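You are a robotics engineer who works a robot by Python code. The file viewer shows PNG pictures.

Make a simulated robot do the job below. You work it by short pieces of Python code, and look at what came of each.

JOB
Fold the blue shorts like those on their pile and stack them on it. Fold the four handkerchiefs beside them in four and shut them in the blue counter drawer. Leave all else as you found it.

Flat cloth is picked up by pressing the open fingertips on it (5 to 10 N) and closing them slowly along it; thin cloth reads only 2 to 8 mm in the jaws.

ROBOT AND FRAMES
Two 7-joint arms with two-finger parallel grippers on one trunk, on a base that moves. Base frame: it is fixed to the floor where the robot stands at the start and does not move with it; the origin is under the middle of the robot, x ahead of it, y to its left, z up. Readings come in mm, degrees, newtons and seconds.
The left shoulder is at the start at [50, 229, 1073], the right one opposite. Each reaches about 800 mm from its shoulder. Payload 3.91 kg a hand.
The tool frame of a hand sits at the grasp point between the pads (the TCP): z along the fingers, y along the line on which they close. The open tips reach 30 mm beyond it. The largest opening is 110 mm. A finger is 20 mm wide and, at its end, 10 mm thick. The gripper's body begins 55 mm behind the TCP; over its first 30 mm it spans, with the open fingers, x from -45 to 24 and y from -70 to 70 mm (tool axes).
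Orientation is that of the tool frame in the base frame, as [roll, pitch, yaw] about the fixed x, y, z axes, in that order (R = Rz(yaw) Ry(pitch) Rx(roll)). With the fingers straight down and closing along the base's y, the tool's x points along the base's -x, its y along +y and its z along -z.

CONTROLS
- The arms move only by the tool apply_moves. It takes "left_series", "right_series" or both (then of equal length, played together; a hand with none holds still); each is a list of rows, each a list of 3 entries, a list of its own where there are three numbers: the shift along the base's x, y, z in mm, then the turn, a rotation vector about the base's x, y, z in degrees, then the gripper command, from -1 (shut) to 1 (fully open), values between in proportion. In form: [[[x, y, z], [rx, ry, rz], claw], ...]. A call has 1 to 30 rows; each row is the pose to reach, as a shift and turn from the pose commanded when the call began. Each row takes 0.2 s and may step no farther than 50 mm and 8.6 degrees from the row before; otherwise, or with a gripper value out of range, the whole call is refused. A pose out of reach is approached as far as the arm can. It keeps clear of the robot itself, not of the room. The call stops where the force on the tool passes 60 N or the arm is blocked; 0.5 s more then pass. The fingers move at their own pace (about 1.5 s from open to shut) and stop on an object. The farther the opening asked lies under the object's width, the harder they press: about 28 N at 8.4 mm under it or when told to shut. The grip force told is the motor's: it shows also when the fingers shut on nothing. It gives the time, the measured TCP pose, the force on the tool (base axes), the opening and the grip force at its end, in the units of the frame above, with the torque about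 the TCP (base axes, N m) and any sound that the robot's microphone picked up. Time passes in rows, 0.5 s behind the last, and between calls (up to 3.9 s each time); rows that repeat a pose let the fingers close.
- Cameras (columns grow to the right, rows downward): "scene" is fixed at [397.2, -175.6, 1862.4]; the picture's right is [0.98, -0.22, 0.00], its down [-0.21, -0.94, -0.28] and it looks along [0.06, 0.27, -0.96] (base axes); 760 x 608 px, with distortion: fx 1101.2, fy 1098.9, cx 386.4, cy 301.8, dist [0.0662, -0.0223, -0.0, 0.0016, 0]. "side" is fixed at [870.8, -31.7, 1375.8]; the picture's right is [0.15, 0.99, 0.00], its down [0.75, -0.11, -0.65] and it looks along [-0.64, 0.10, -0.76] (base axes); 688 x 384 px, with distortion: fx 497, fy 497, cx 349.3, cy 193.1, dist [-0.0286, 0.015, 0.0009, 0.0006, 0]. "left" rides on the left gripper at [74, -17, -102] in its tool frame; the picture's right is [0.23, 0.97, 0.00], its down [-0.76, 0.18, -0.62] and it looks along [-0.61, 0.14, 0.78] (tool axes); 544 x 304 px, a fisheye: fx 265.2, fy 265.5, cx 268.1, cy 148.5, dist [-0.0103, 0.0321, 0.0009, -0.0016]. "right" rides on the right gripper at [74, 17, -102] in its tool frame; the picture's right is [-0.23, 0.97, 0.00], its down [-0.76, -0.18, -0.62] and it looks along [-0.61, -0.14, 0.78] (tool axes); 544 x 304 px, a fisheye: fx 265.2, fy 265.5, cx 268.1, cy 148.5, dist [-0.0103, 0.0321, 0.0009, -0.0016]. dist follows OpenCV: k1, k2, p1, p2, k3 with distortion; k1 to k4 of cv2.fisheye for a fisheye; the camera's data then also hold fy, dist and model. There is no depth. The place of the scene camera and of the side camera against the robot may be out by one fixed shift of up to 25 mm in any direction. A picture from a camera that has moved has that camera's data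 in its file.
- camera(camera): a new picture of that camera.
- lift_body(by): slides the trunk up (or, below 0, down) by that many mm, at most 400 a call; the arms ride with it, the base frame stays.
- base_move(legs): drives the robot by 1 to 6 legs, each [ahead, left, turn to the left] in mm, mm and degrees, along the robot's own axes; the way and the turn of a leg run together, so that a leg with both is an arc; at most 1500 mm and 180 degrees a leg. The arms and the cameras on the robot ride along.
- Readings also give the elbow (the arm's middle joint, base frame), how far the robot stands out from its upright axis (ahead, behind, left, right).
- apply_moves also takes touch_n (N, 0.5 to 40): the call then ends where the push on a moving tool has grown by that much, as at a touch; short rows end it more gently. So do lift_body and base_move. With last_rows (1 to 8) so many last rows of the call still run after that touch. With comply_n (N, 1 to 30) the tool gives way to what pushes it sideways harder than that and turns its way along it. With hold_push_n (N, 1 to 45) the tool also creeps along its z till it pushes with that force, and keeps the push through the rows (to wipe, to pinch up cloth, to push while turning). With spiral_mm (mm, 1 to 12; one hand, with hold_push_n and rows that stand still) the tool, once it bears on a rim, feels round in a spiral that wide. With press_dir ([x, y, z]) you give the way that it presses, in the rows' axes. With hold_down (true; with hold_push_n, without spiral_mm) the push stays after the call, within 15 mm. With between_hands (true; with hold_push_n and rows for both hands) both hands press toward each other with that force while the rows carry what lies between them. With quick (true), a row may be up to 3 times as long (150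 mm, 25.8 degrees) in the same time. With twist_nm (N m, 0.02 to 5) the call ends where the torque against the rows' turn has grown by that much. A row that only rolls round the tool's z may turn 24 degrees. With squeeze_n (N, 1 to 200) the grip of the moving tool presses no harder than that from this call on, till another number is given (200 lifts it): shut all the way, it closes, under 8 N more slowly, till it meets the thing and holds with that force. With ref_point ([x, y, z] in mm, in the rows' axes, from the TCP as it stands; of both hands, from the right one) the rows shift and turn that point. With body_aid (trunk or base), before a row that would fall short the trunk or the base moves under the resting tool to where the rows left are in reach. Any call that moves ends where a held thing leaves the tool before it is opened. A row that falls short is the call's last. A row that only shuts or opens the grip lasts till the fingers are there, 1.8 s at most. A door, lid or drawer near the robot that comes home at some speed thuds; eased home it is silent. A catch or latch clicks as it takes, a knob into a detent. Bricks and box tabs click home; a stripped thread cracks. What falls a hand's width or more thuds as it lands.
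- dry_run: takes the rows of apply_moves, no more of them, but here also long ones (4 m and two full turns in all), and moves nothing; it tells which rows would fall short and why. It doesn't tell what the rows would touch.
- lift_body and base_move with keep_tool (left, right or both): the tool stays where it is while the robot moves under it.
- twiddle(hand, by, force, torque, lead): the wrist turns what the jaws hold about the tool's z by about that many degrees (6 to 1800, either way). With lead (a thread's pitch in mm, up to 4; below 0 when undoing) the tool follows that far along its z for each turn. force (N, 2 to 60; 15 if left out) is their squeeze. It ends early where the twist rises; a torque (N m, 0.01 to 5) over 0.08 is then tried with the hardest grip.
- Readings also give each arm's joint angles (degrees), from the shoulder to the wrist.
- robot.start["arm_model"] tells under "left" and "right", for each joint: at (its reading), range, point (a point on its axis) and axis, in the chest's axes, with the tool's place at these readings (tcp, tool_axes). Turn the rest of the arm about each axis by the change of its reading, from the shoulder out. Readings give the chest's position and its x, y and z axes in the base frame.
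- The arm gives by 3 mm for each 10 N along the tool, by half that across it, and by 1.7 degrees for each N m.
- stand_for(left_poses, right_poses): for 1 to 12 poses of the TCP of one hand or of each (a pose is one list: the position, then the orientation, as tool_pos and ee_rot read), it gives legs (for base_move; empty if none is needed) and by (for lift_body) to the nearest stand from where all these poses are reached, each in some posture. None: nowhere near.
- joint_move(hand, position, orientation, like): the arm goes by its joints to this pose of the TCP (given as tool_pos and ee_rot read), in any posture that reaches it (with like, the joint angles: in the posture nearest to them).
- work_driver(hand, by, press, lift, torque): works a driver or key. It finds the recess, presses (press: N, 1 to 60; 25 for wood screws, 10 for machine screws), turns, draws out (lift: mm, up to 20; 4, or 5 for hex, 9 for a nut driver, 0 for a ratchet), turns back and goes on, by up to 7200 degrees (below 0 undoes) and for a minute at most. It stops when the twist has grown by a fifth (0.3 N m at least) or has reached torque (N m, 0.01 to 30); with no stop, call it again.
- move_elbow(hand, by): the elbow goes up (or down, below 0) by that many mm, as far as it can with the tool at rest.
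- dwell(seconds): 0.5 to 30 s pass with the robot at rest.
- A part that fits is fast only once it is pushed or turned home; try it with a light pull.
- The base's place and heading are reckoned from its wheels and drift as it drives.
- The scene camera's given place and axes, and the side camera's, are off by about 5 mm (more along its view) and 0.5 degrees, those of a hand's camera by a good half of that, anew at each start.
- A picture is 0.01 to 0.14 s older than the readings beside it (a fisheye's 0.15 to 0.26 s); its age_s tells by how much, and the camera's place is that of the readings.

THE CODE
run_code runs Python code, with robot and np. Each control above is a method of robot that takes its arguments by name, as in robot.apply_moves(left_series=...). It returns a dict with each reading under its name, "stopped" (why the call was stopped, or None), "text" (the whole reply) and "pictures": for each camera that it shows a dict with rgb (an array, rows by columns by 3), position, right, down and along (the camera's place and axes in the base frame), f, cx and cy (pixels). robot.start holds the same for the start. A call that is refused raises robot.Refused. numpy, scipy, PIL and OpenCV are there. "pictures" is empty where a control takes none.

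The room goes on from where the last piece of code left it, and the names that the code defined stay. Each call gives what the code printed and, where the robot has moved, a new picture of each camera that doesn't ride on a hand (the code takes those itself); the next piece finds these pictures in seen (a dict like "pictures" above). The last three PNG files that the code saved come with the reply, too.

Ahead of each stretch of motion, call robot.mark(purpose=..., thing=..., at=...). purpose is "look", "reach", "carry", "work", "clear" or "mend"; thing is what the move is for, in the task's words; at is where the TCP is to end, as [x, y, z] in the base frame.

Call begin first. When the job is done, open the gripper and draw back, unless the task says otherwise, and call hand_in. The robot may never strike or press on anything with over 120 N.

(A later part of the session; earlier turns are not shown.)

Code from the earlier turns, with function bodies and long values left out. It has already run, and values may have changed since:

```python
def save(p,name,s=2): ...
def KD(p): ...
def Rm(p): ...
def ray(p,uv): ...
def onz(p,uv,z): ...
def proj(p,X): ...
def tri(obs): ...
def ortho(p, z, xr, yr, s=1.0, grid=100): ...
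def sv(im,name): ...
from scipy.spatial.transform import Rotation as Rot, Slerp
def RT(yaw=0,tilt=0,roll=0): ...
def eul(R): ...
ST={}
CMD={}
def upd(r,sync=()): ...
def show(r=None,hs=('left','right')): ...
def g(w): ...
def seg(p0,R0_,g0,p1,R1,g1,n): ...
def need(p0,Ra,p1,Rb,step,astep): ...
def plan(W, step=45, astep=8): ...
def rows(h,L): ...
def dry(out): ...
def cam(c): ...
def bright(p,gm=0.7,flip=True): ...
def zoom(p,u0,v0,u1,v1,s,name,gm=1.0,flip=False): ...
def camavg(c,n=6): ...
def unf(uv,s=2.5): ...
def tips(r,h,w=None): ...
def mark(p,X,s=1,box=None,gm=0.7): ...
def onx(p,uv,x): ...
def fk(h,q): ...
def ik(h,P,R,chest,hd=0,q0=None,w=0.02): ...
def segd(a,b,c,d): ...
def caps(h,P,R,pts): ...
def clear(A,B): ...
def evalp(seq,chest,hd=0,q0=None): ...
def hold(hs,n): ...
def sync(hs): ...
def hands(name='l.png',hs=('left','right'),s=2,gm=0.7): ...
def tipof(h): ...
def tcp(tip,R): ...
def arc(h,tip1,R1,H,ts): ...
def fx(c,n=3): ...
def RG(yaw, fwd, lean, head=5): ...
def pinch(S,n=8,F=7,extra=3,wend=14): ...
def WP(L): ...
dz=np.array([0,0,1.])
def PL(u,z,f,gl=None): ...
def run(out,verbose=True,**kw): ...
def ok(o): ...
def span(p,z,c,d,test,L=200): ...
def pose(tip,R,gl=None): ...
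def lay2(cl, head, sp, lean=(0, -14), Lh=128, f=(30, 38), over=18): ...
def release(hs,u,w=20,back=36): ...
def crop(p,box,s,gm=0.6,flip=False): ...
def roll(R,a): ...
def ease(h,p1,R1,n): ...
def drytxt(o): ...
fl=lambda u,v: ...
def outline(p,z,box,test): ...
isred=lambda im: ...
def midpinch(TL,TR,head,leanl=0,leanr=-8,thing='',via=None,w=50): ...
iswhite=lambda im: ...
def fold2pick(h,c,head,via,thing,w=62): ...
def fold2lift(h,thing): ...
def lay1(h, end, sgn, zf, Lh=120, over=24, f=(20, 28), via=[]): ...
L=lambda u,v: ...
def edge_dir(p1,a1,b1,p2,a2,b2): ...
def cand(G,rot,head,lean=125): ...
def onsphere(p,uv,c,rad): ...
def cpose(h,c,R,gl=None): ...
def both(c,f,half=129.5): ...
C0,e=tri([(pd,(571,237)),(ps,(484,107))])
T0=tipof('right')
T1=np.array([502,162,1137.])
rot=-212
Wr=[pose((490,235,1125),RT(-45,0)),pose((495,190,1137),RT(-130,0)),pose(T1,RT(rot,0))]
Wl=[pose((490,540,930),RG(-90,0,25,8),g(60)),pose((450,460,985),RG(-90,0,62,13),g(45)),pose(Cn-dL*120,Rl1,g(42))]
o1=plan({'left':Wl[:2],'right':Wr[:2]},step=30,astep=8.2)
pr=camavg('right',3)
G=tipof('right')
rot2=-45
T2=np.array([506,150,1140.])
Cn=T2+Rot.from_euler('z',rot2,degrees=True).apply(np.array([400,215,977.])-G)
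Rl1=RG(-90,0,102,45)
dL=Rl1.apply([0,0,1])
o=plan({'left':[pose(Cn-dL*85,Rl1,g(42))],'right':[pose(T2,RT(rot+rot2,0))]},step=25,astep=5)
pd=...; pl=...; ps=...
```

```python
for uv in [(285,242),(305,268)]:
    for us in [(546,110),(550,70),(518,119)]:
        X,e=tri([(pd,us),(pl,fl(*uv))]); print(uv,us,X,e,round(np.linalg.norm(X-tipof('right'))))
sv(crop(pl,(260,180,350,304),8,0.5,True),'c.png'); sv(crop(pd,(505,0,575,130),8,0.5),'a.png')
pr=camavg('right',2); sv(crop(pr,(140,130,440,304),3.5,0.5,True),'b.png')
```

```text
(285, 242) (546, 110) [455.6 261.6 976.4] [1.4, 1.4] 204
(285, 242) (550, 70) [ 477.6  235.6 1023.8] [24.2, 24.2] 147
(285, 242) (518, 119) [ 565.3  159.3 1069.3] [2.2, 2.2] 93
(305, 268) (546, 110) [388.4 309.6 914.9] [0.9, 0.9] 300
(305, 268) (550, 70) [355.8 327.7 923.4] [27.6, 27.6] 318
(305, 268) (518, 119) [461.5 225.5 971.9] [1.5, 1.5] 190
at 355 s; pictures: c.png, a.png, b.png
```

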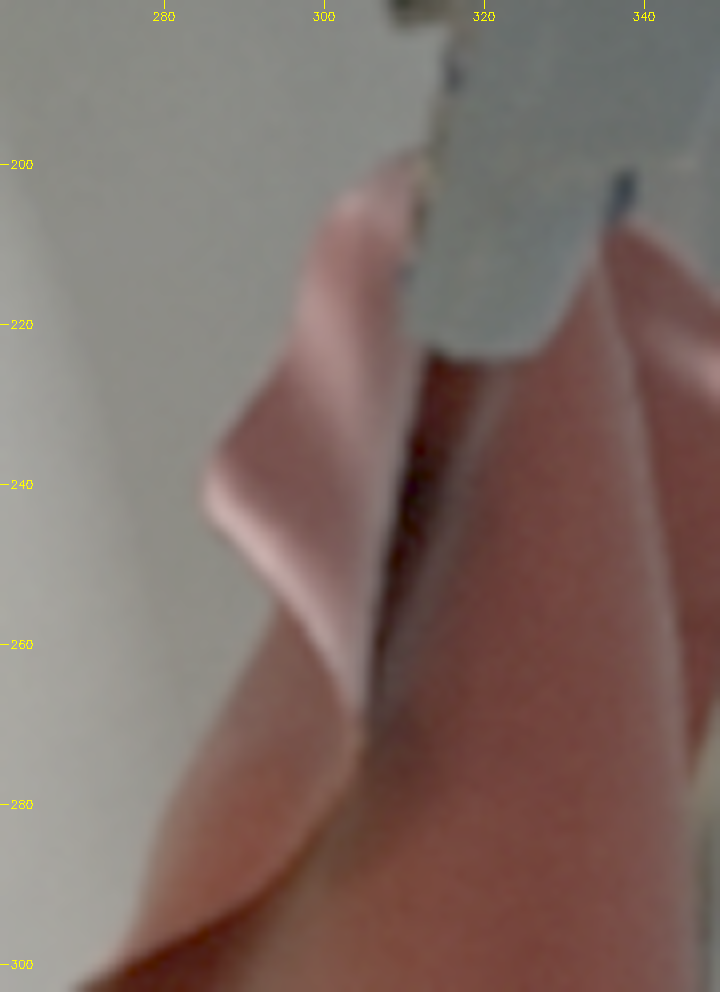

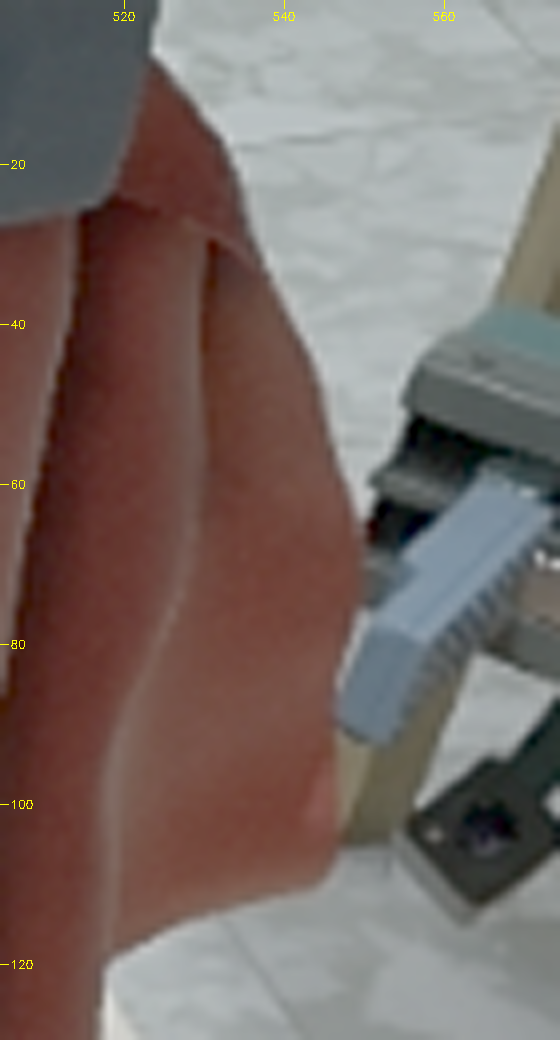

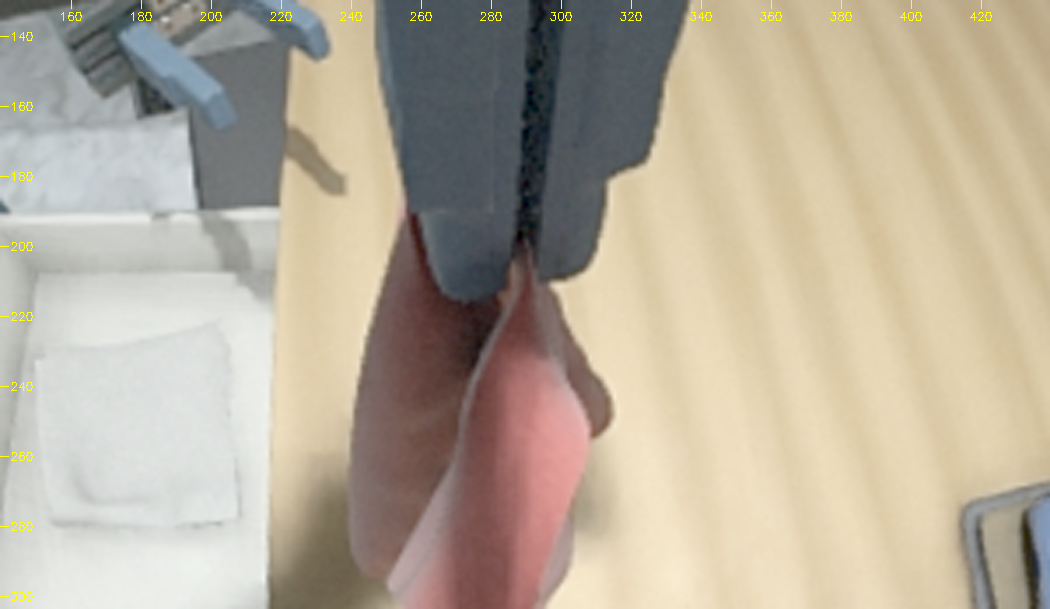

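```python
C=np.array([456,261.5,977.]); Rg=RG(-90,0,112,22); d=Rg.apply([0,0,1]); up=Rg.apply([-1,0,0]); print(d,up)
Tg=C+d*24+up*4
o=plan({'left':[pose(Tg-d*65,Rg,g(40)),pose(Tg-d*28,Rg,g(38))]},step=[18,14],astep=5)
print(drytxt(plan({'left':[pose(Tg-d*65,Rg,g(40)),pose(Tg,Rg,g(38))]})))
if ok(o):
    r=run(o)
    pd=fx('side',3); pl=camavg('left',3)
    print(proj(pd,C[None]),fl(*proj(pl,C[None])[0]))
    sv(crop(pd,(480,20,660,170),5,0.6),'a.png'); sv(crop(pl,(180,120,400,304),4.5,0.6,True),'c.png')
```

```text
[ 0.34732919 -0.8596699   0.37460659] [-0.1403301   0.34732919  0.92718385]
every row is in reach
left pos [444.0, 291.6, 967.4] rot [-0.1, 68.0, -68.0] F [-0.4, -0.2, -0.3] w 38.6 gf 0.1 elb [102.0, 566.9, 858.0]
  > left joints allow a turn about the tool's z of: [90.0, -280.0]
  > stops so far: 1
[[546.59584359 110.86995328]] (np.float64(274.30147657317457), np.float64(201.17113378082885))
at 357 s; pictures: scene, side, a.png, c.png
```

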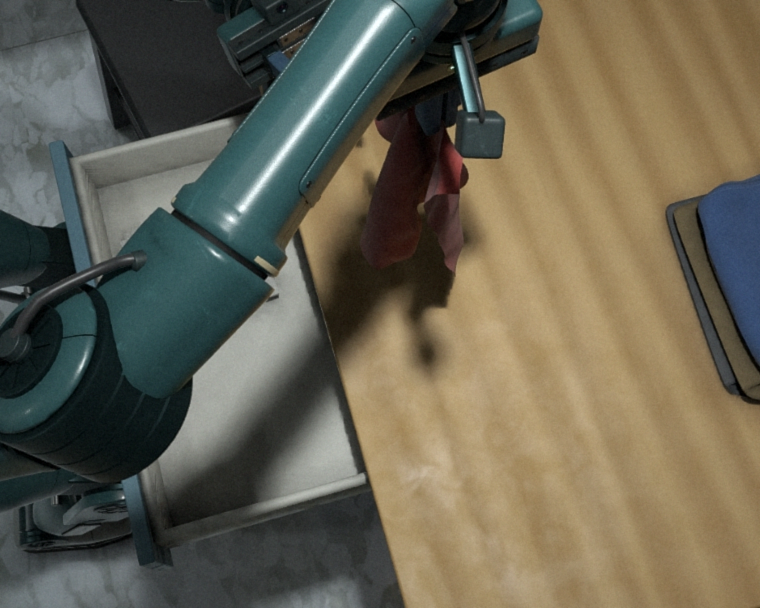

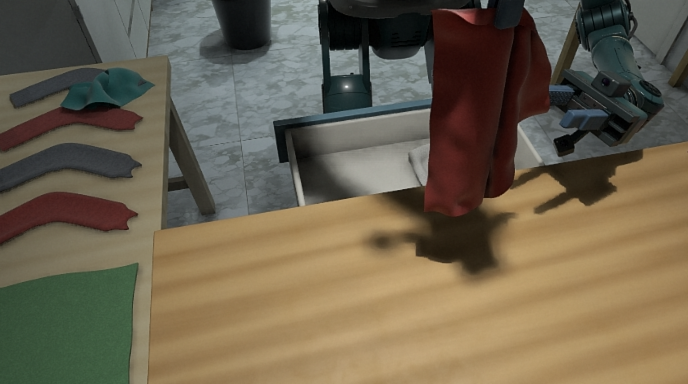

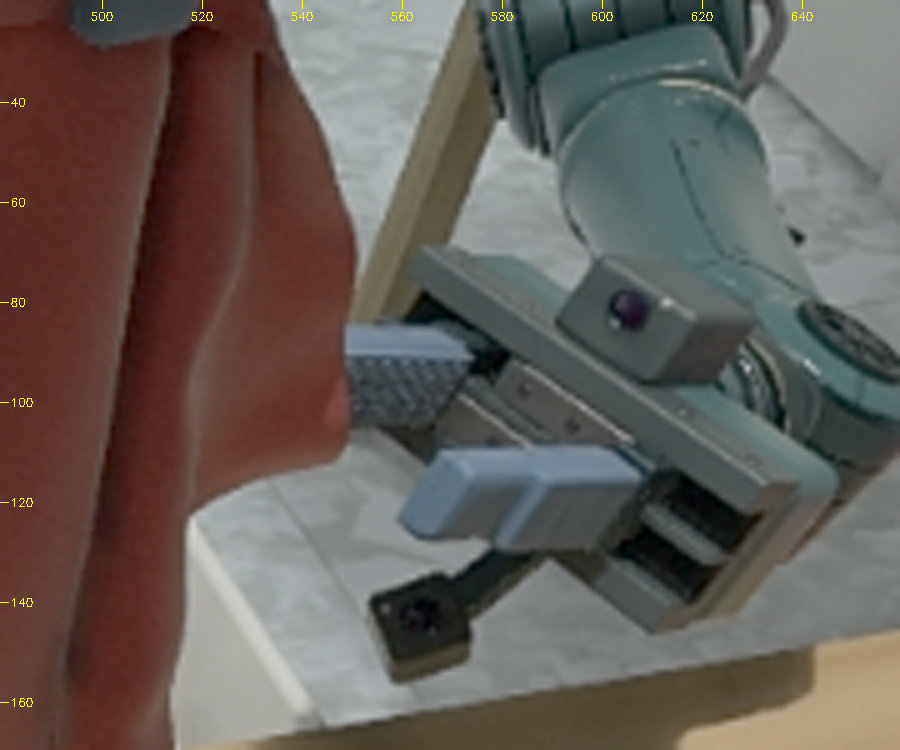

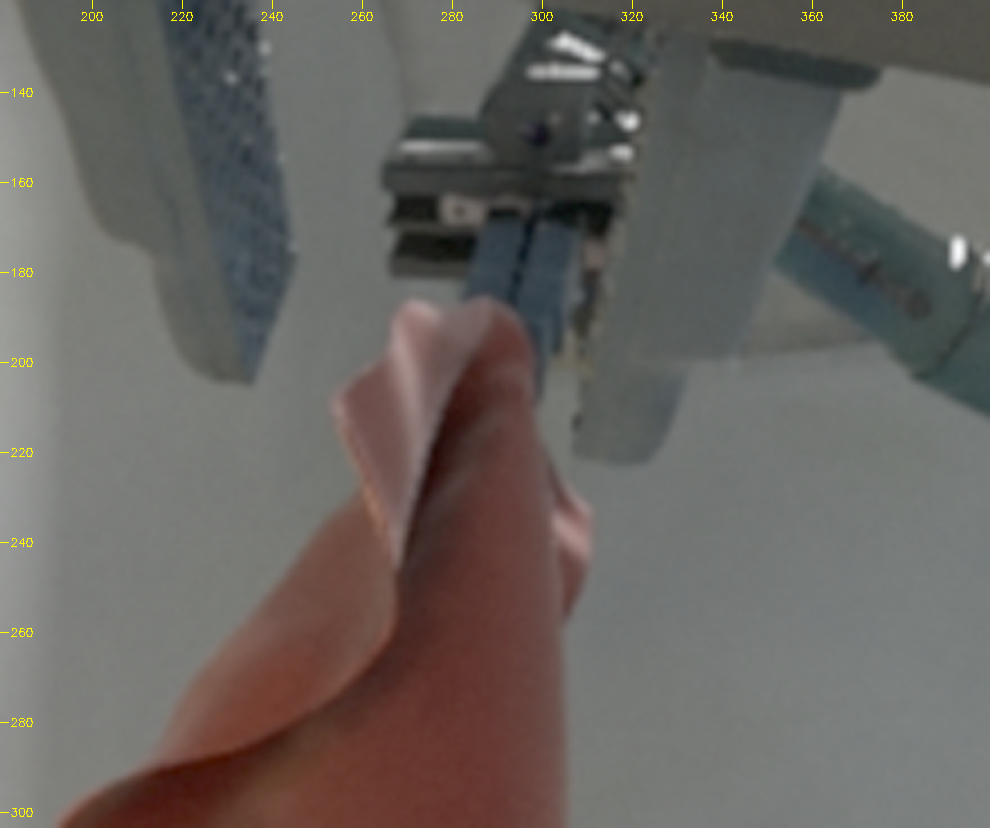

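```python
X,e=tri([(pd,(548,111)),(pl,fl(254,209))]); p,R=CMD['left']; q=R.inv().apply(X-p); print(X,e,q.round(1))
# the side camera sees the left fingers ~4 mm toward -y of their told place
q=R.inv().apply(X+np.array([0,3,0])-p)
p1=p+R.apply([q[0]-5,q[1]*0.6,q[2]-5])
r=run(plan({'left':[(p1,R,g(34))]},step=12),verbose=False)
pl=camavg('left',2); sv(crop(pl,(180,100,400,304),4,0.6,True),'b.png')
r=run({'left':[(p1,R,g(24)),(p1,R,g(14)),(p1,R,-1),(p1,R,-1),(p1,R,-1)]})
pd=fx('side',3); pl=camavg('left',3)
sv(crop(pd,(480,20,660,170),5,0.6),'a.png'); sv(crop(pl,(180,100,400,304),4,0.6,True),'c.png')
```

```text
[ 483.8  241.3 1001.2] [2.2, 2.2] [-7.5 18.2 70.1]
left pos [475.0, 247.8, 1004.0] rot [0.0, 68.1, -67.8] F [-0.4, -0.2, -0.6] w 1.7 gf 28.2 elb [146.9, 545.9, 870.0]
  > left joints allow a turn about the tool's z of: [90.0, -280.0]
  > stops so far: 1
at 361 s; pictures: scene, side, b.png, a.png, c.png
```

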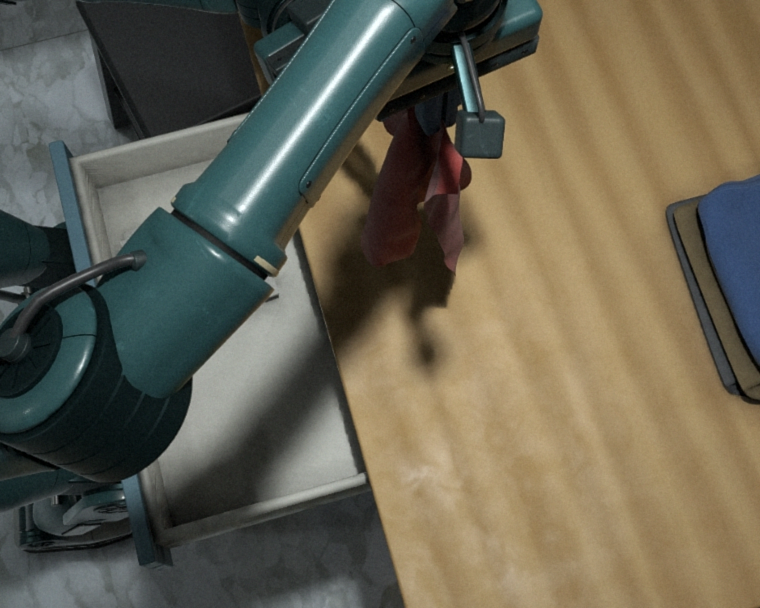

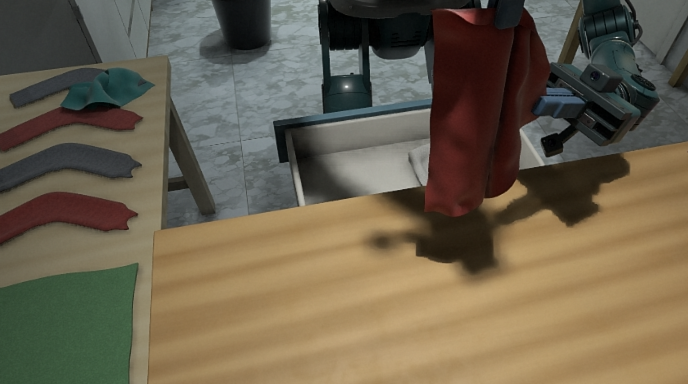

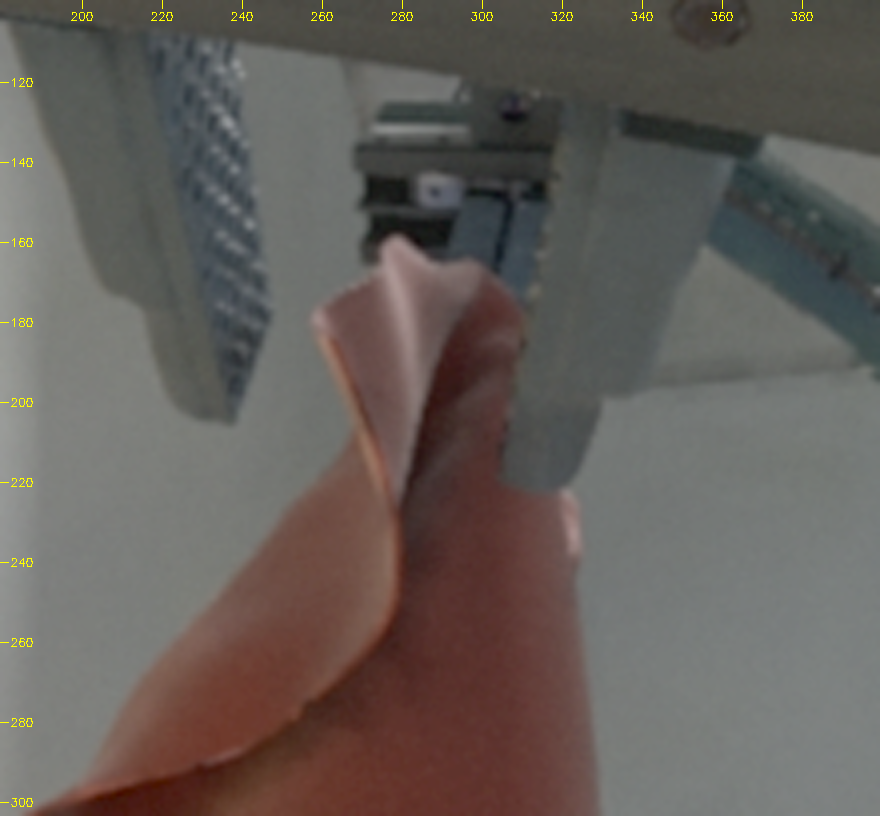

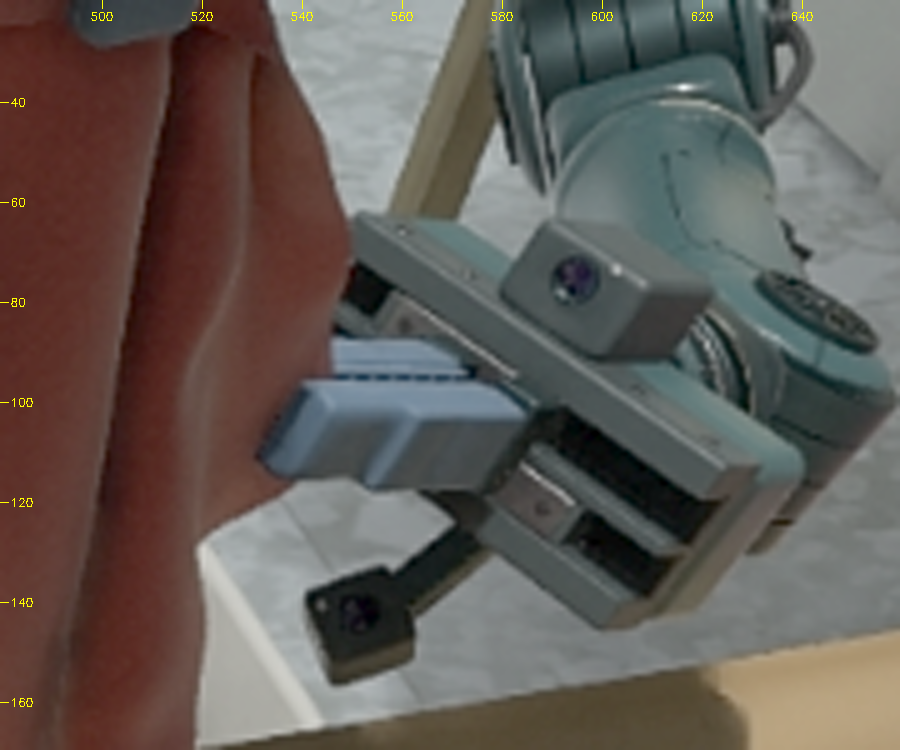

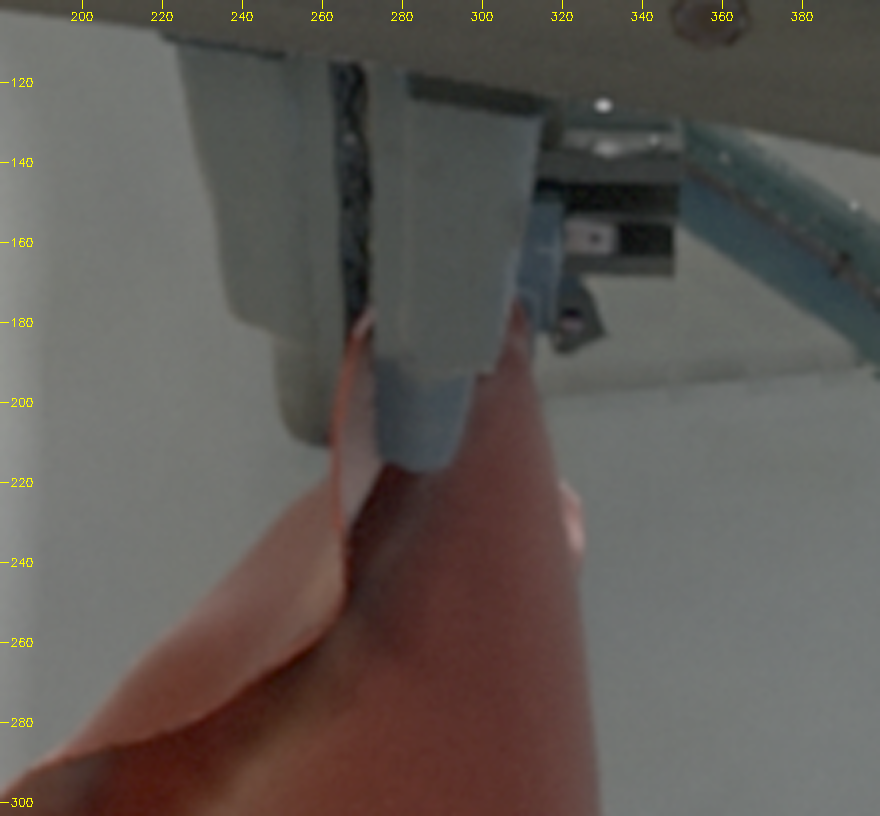

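```python
CT={'left':np.array([5,0,8.]),'right':np.array([0,0,5.])}
HX=93.6; a=np.radians(HX); UX=np.array([np.cos(a),np.sin(a),0]); VX=np.array([-UX[1],UX[0],0])
def pairx(cl,f,sp,ll=22,lr=3):
    cl=np.array(cl,float); return cpose('left',cl,RG(-90,f,ll,HX)),cpose('right',cl-VX*sp,RG(90,f,lr,HX))
E=pairx((358,215,1100),25,186)
Wl=[pose((425,250,1050),RG(-90,8,70,50)),E[0]]; Wr=[pose((530,175,1115),RG(90,8,0,50)),E[1]]
seq=list(zip(Wl,Wr))+[pairx((350,370,932),30,188),pairx((356,262,832),38,188)]
evalp([{'left':w[:2],'right':v[:2]} for w,v in seq],np.array(ST['chest position']),0,{h:np.array(ST[h+'_joint angles']) for h in('left','right')})
print(drytxt(plan({'left':[s[0] for s in seq],'right':[s[1] for s in seq]},step=30)))
```

```text
l e=  26 q=[ 134   32 -145  135  162   43  -48] elb=[ 214  609 1307] r e=   0 q=[ 118   10 -103   54  -62   92   83] elb=[ 283  -36 1272]  clear 116
l e=   0 q=[ 162  -21 -136   92  147  -69   61] elb=[ 109  331 1398] r e=   0 q=[106  10 -92  50 -60  83  39] elb=[ 305  -36 1218]  clear 43
l e=   0 q=[ 139   -6 -145  121  101  -56   96] elb=[ 223  411 1352] r e=   0 q=[ 88 -14 -96  30 -64  65  35] elb=[ 304   91 1121]  clear 53
l e=   0 q=[ 109  -21 -138   93   98  -77   99] elb=[ 282  332 1212] r e=   0 q=[ 76   8 -93  48 -63  54  24] elb=[ 309  -24 1056]  clear 52
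every row is in reach
at 361 s; pictures: scene, side
```

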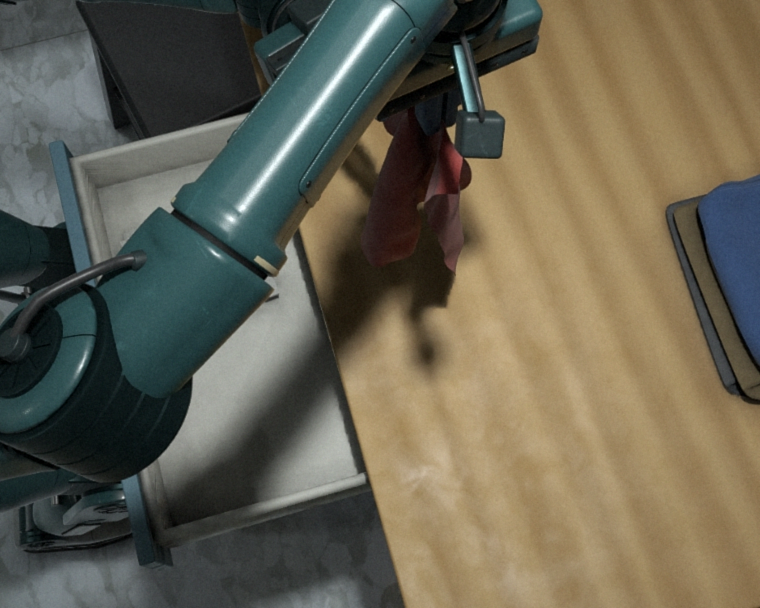

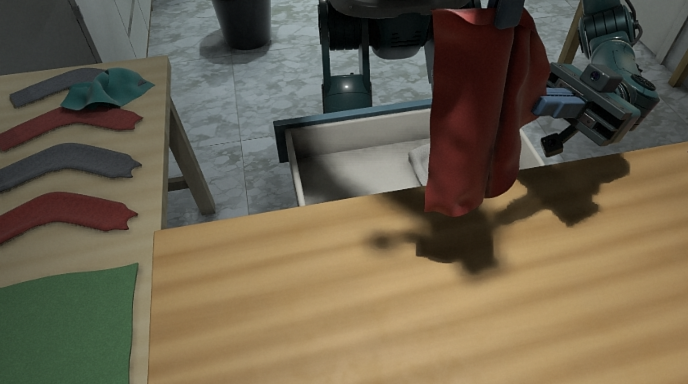

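```python
E=pairx((358,215,1098),18,186)
Wl=[pose((425,255,1050),RG(-90,6,68,48)),E[0]]; Wr=[pose((530,175,1115),RG(90,6,0,48)),E[1]]
o=plan({'left':Wl,'right':Wr},step=25,astep=7)
if ok(o):
    robot.mark(purpose='mend',thing='red handkerchief',at=list(E[0][0]))
    r=run(o); robot.dwell(seconds=1.0)
    pd=fx('side',3); ps=fx('scene',3)
    sv(crop(pd,(400,0,688,300),3.3,0.6),'a.png'); sv(crop(ps,(200,0,560,280),3,0.6),'b.png'); H=hands('c.png',s=1.6)
```

```text
left pos [363.6, 213.6, 1106.2] rot [160.5, 21.5, 176.8] F [8.5, 0.7, -0.6] w 1.7 gf 28.2 elb [299.9, 452.8, 1239.0]
right pos [539.8, 226.5, 1099.9] rot [-161.9, -2.5, 3.2] F [-8.2, -1.1, -0.4] w 2.2 gf 28.0 elb [302.9, -16.9, 1228.1]
  > left joints allow a turn about the tool's z of: [260.0, -80.0]
  > right joints allow a turn about the tool's z of: [140.0, -210.0]
  > stops so far: 1
at 367 s; pictures: scene, side, a.png, b.png, c.png
```

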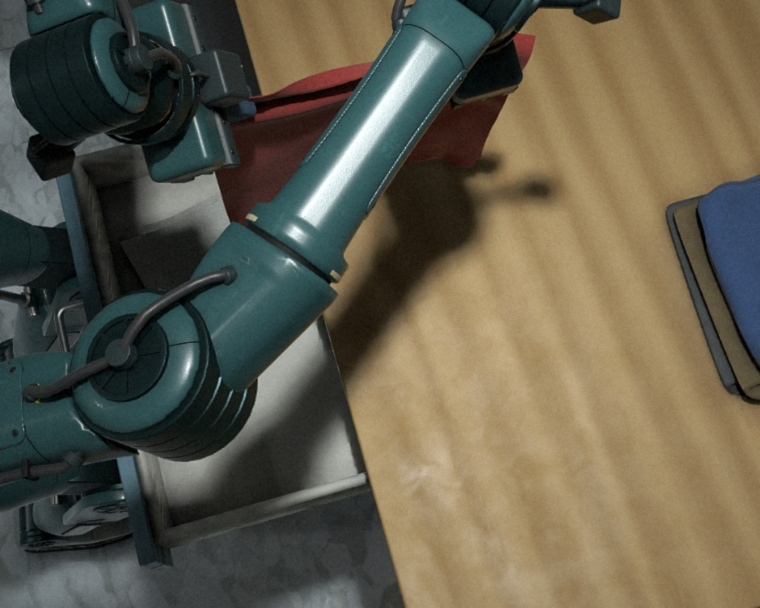

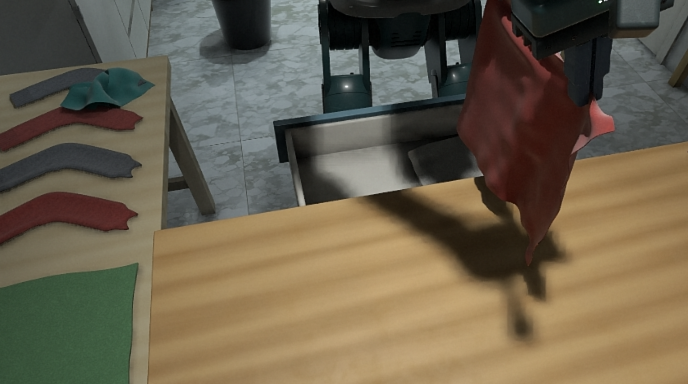

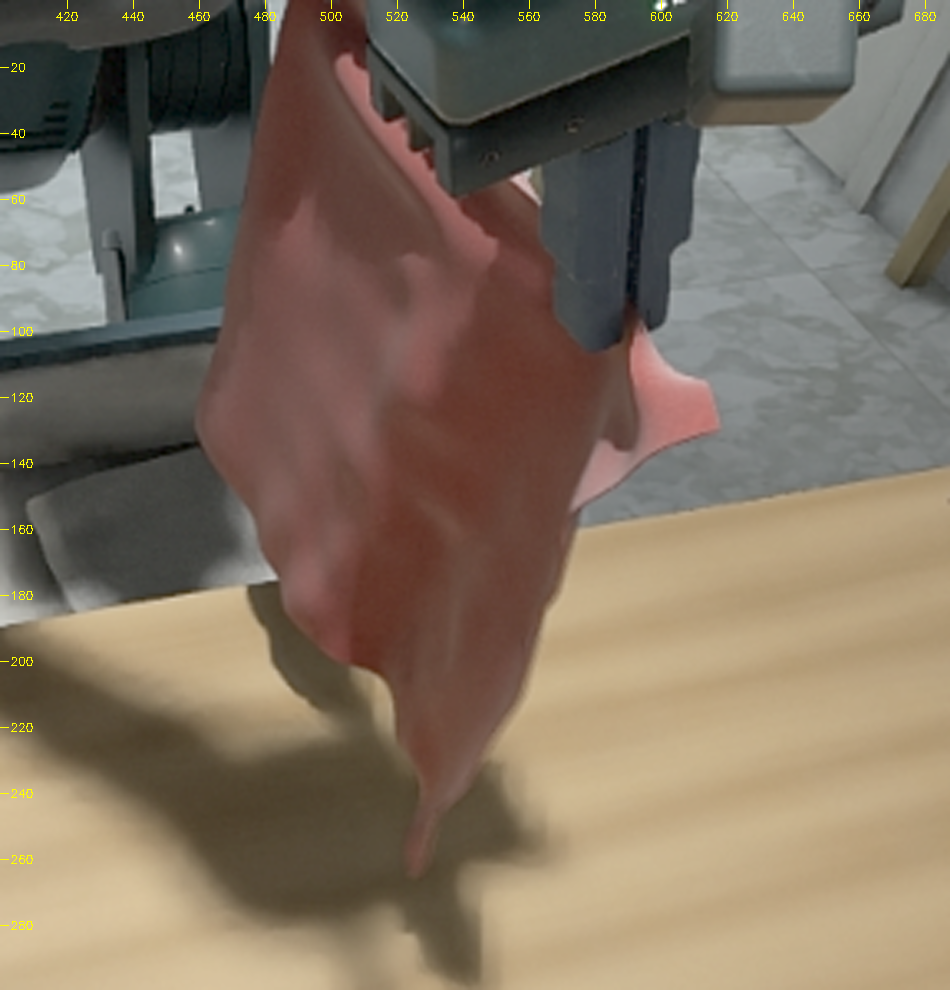

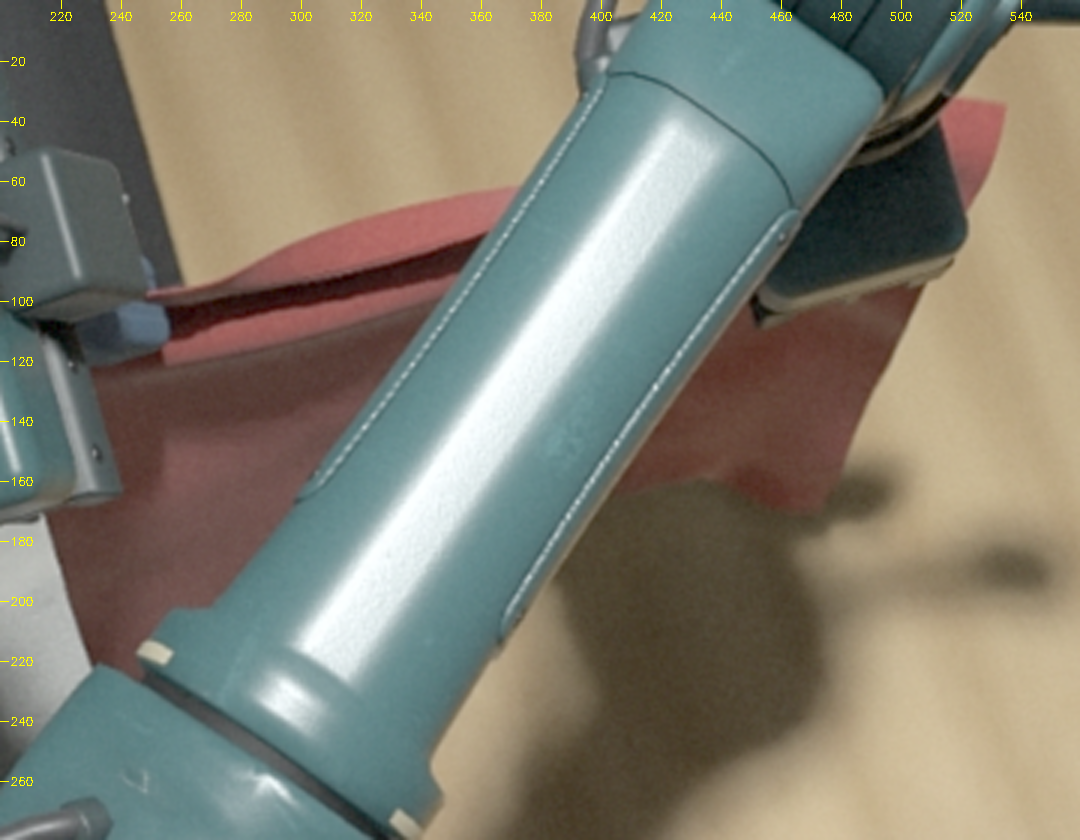

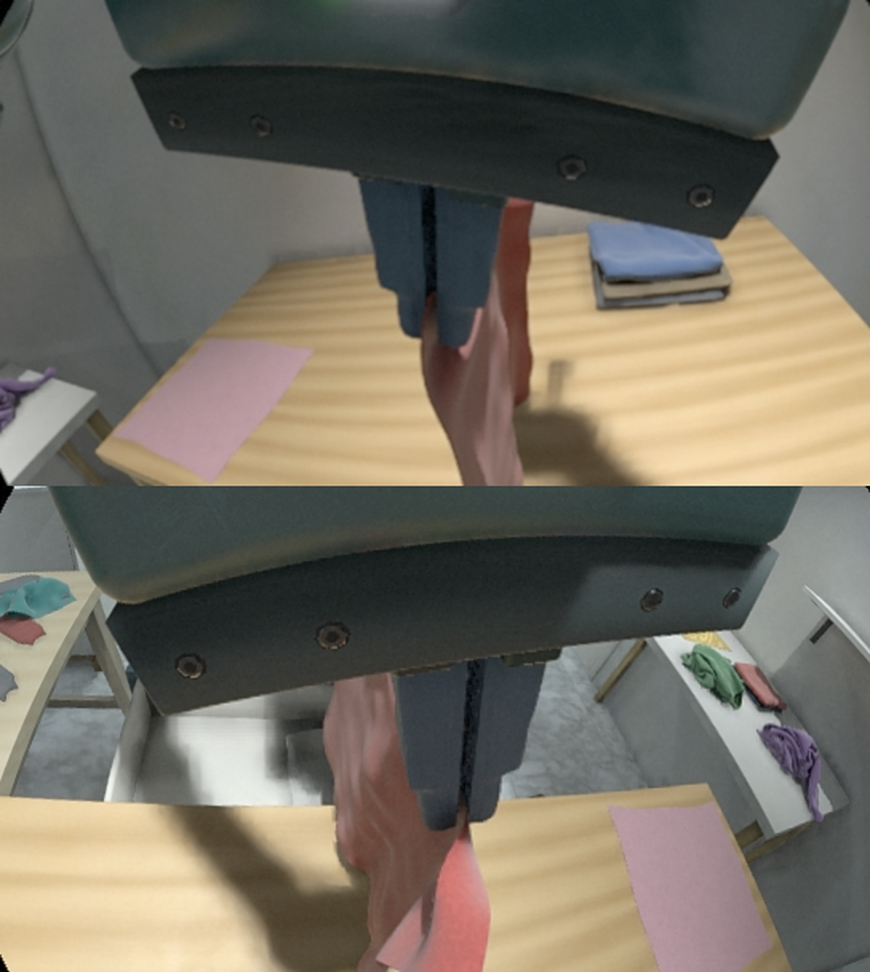

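```python
print(tri([(pd,(526,265)),(ps,(473,172))]))
e0=np.array([358,243,800.])
prof=[(-28,278,19),(-14,250,21),(14,224,24),(62,180,28),(112,132,31)]
W=[pairx(e0+UX*d+dz*z,f,179) for d,z,f in prof]
o=plan({'left':[w[0] for w in W],'right':[w[1] for w in W]},step=[12,11,13,17,17]); print(len(o['left']))
if ok(o):
    robot.mark(purpose='work',thing='red handkerchief',at=list(W[-1][0][0]))
    r=run(o)
    pd=fx('side',2); ps=fx('scene',2)
    sv(crop(pd,(420,60,688,330),3.5,0.6),'a.png'); H=hands('c.png',s=1.6); sv(ortho(ps,802,(320,680),(180,460),2.4,50),'b.png')
```

```text
(array([576.5, 226.2, 833.7]), [2.1, 2.1])
17
left pos [353.8, 350.2, 938.9] rot [147.0, 18.9, 171.9] F [0.2, -0.2, 0.2] w 1.7 gf 28.0 elb [297.0, 523.0, 1226.0]
right pos [528.8, 363.8, 934.0] rot [-148.8, -2.9, 2.0] F [0.5, -0.9, -0.3] w 2.2 gf 28.5 elb [314.0, 51.9, 1123.0]
  > left joints allow a turn about the tool's z of: [270.0, -80.0]
  > right joints allow a turn about the tool's z of: [140.0, -210.0]
  > stops so far: 1
at 372 s; pictures: scene, side, a.png, c.png, b.png
```

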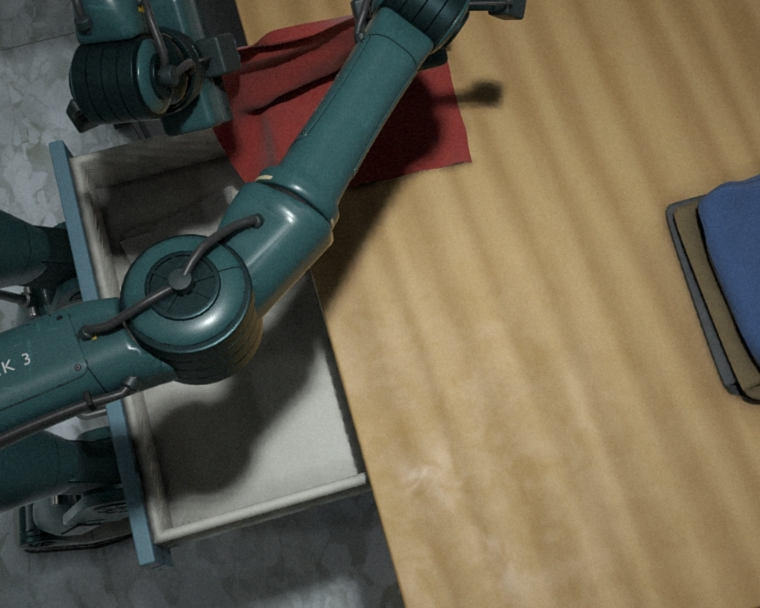

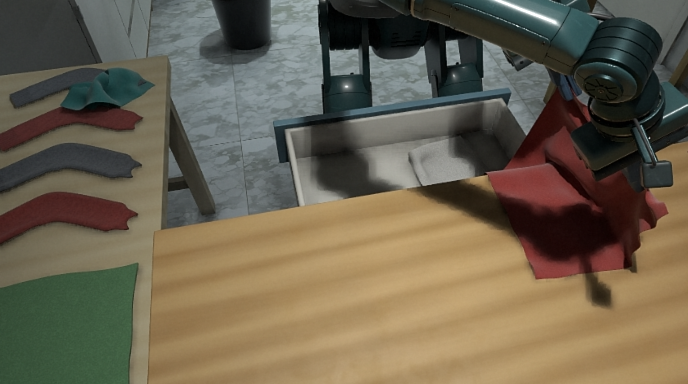

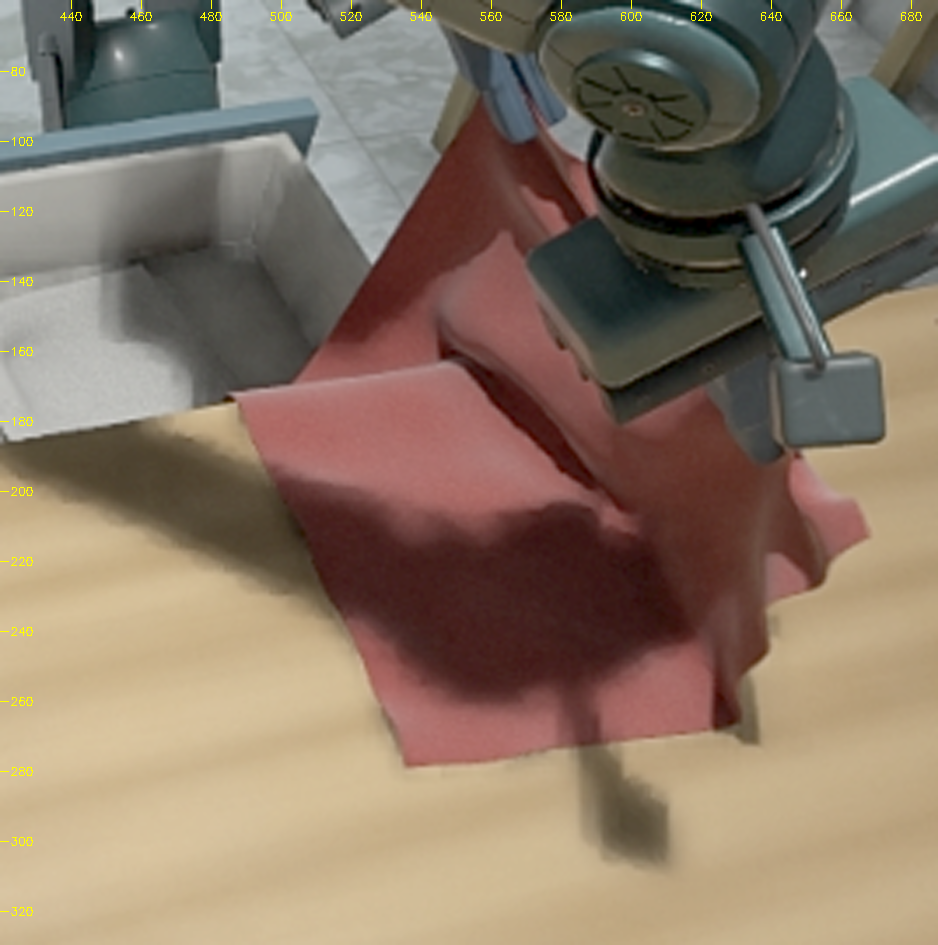

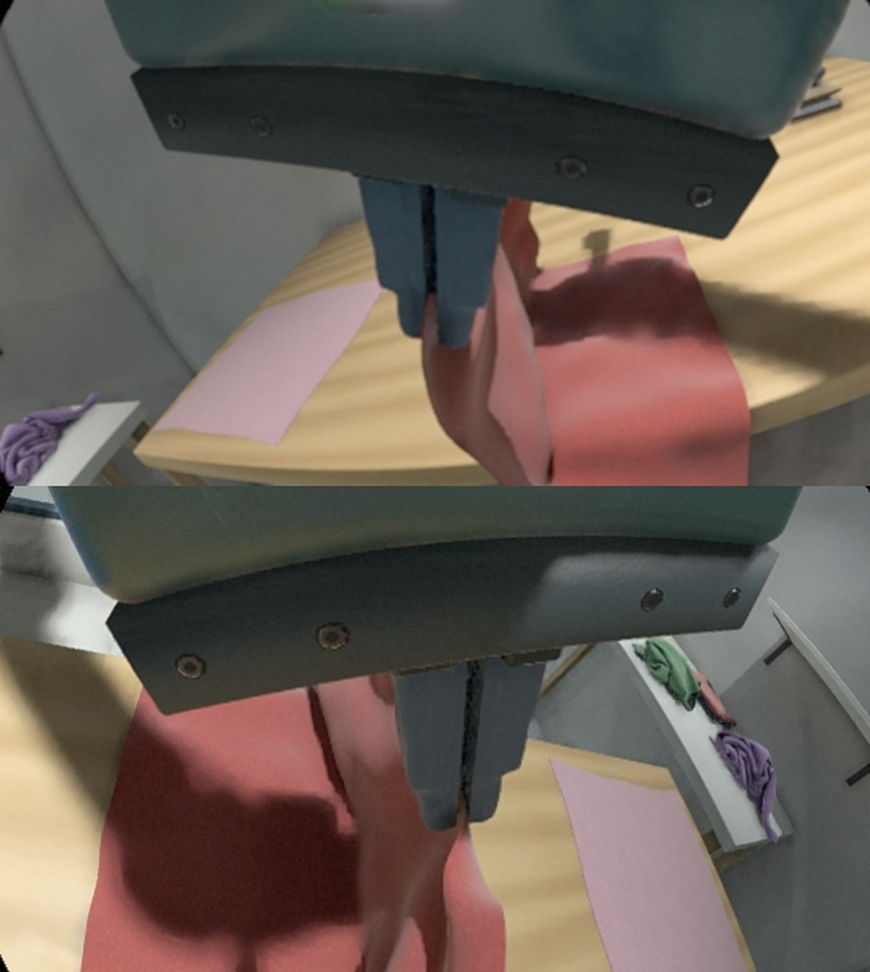

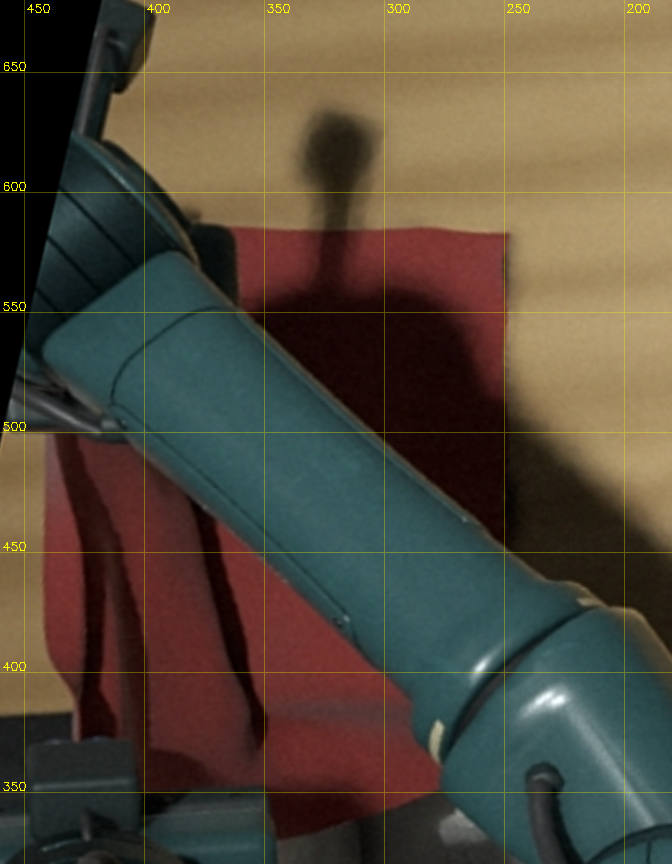

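```python
def pairx(cl,f,sp,ll=22,lr=3,dzr=0,head=HX):
    a=np.radians(head); v=np.array([-np.sin(a),np.cos(a),0]); cl=np.array(cl,float)
    return cpose('left',cl,RG(-90,f,ll,head)),cpose('right',cl-v*sp+dz*dzr,RG(90,f,lr,head))
e1=np.array([379,228,800.])
W=[pairx(e0+UX*40+dz*200+[8,0,0],25,179,dzr=5),pairx(e1+UX*-14+dz*256,21,179,lr=8,dzr=9)]+[pairx(e1+UX*d+dz*z,f,179,lr=8,dzr=9) for d,z,f in prof[2:]]
o=plan({'left':[w[0] for w in W],'right':[w[1] for w in W]},step=[24,18,12,17,17]); print(len(o['left']))
if ok(o):
    robot.mark(purpose='mend',thing='red handkerchief',at=list(W[-1][0][0]))
    r=run(o)
    pd=fx('side',2); ps=fx('scene',2)
    sv(crop(pd,(420,60,688,330),3.5,0.6),'a.png'); H=hands('c.png',s=1.6); sv(ortho(ps,802,(320,680),(180,460),2.4,50),'b.png')
```

```text
24
left pos [374.9, 335.8, 939.5] rot [146.9, 19.0, 171.4] F [2.2, -0.2, 0.4] w 1.7 gf 28.2 elb [300.0, 510.0, 1224.0]
right pos [549.4, 349.4, 942.9] rot [-148.7, -6.7, -0.3] F [-1.9, -0.9, -1.1] w 2.2 gf 28.9 elb [315.0, 41.1, 1127.0]
  > left joints allow a turn about the tool's z of: [260.0, -80.0]
  > right joints allow a turn about the tool's z of: [140.0, -210.0]
  > stops so far: 1
at 377 s; pictures: scene, side, a.png, c.png, b.png
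```

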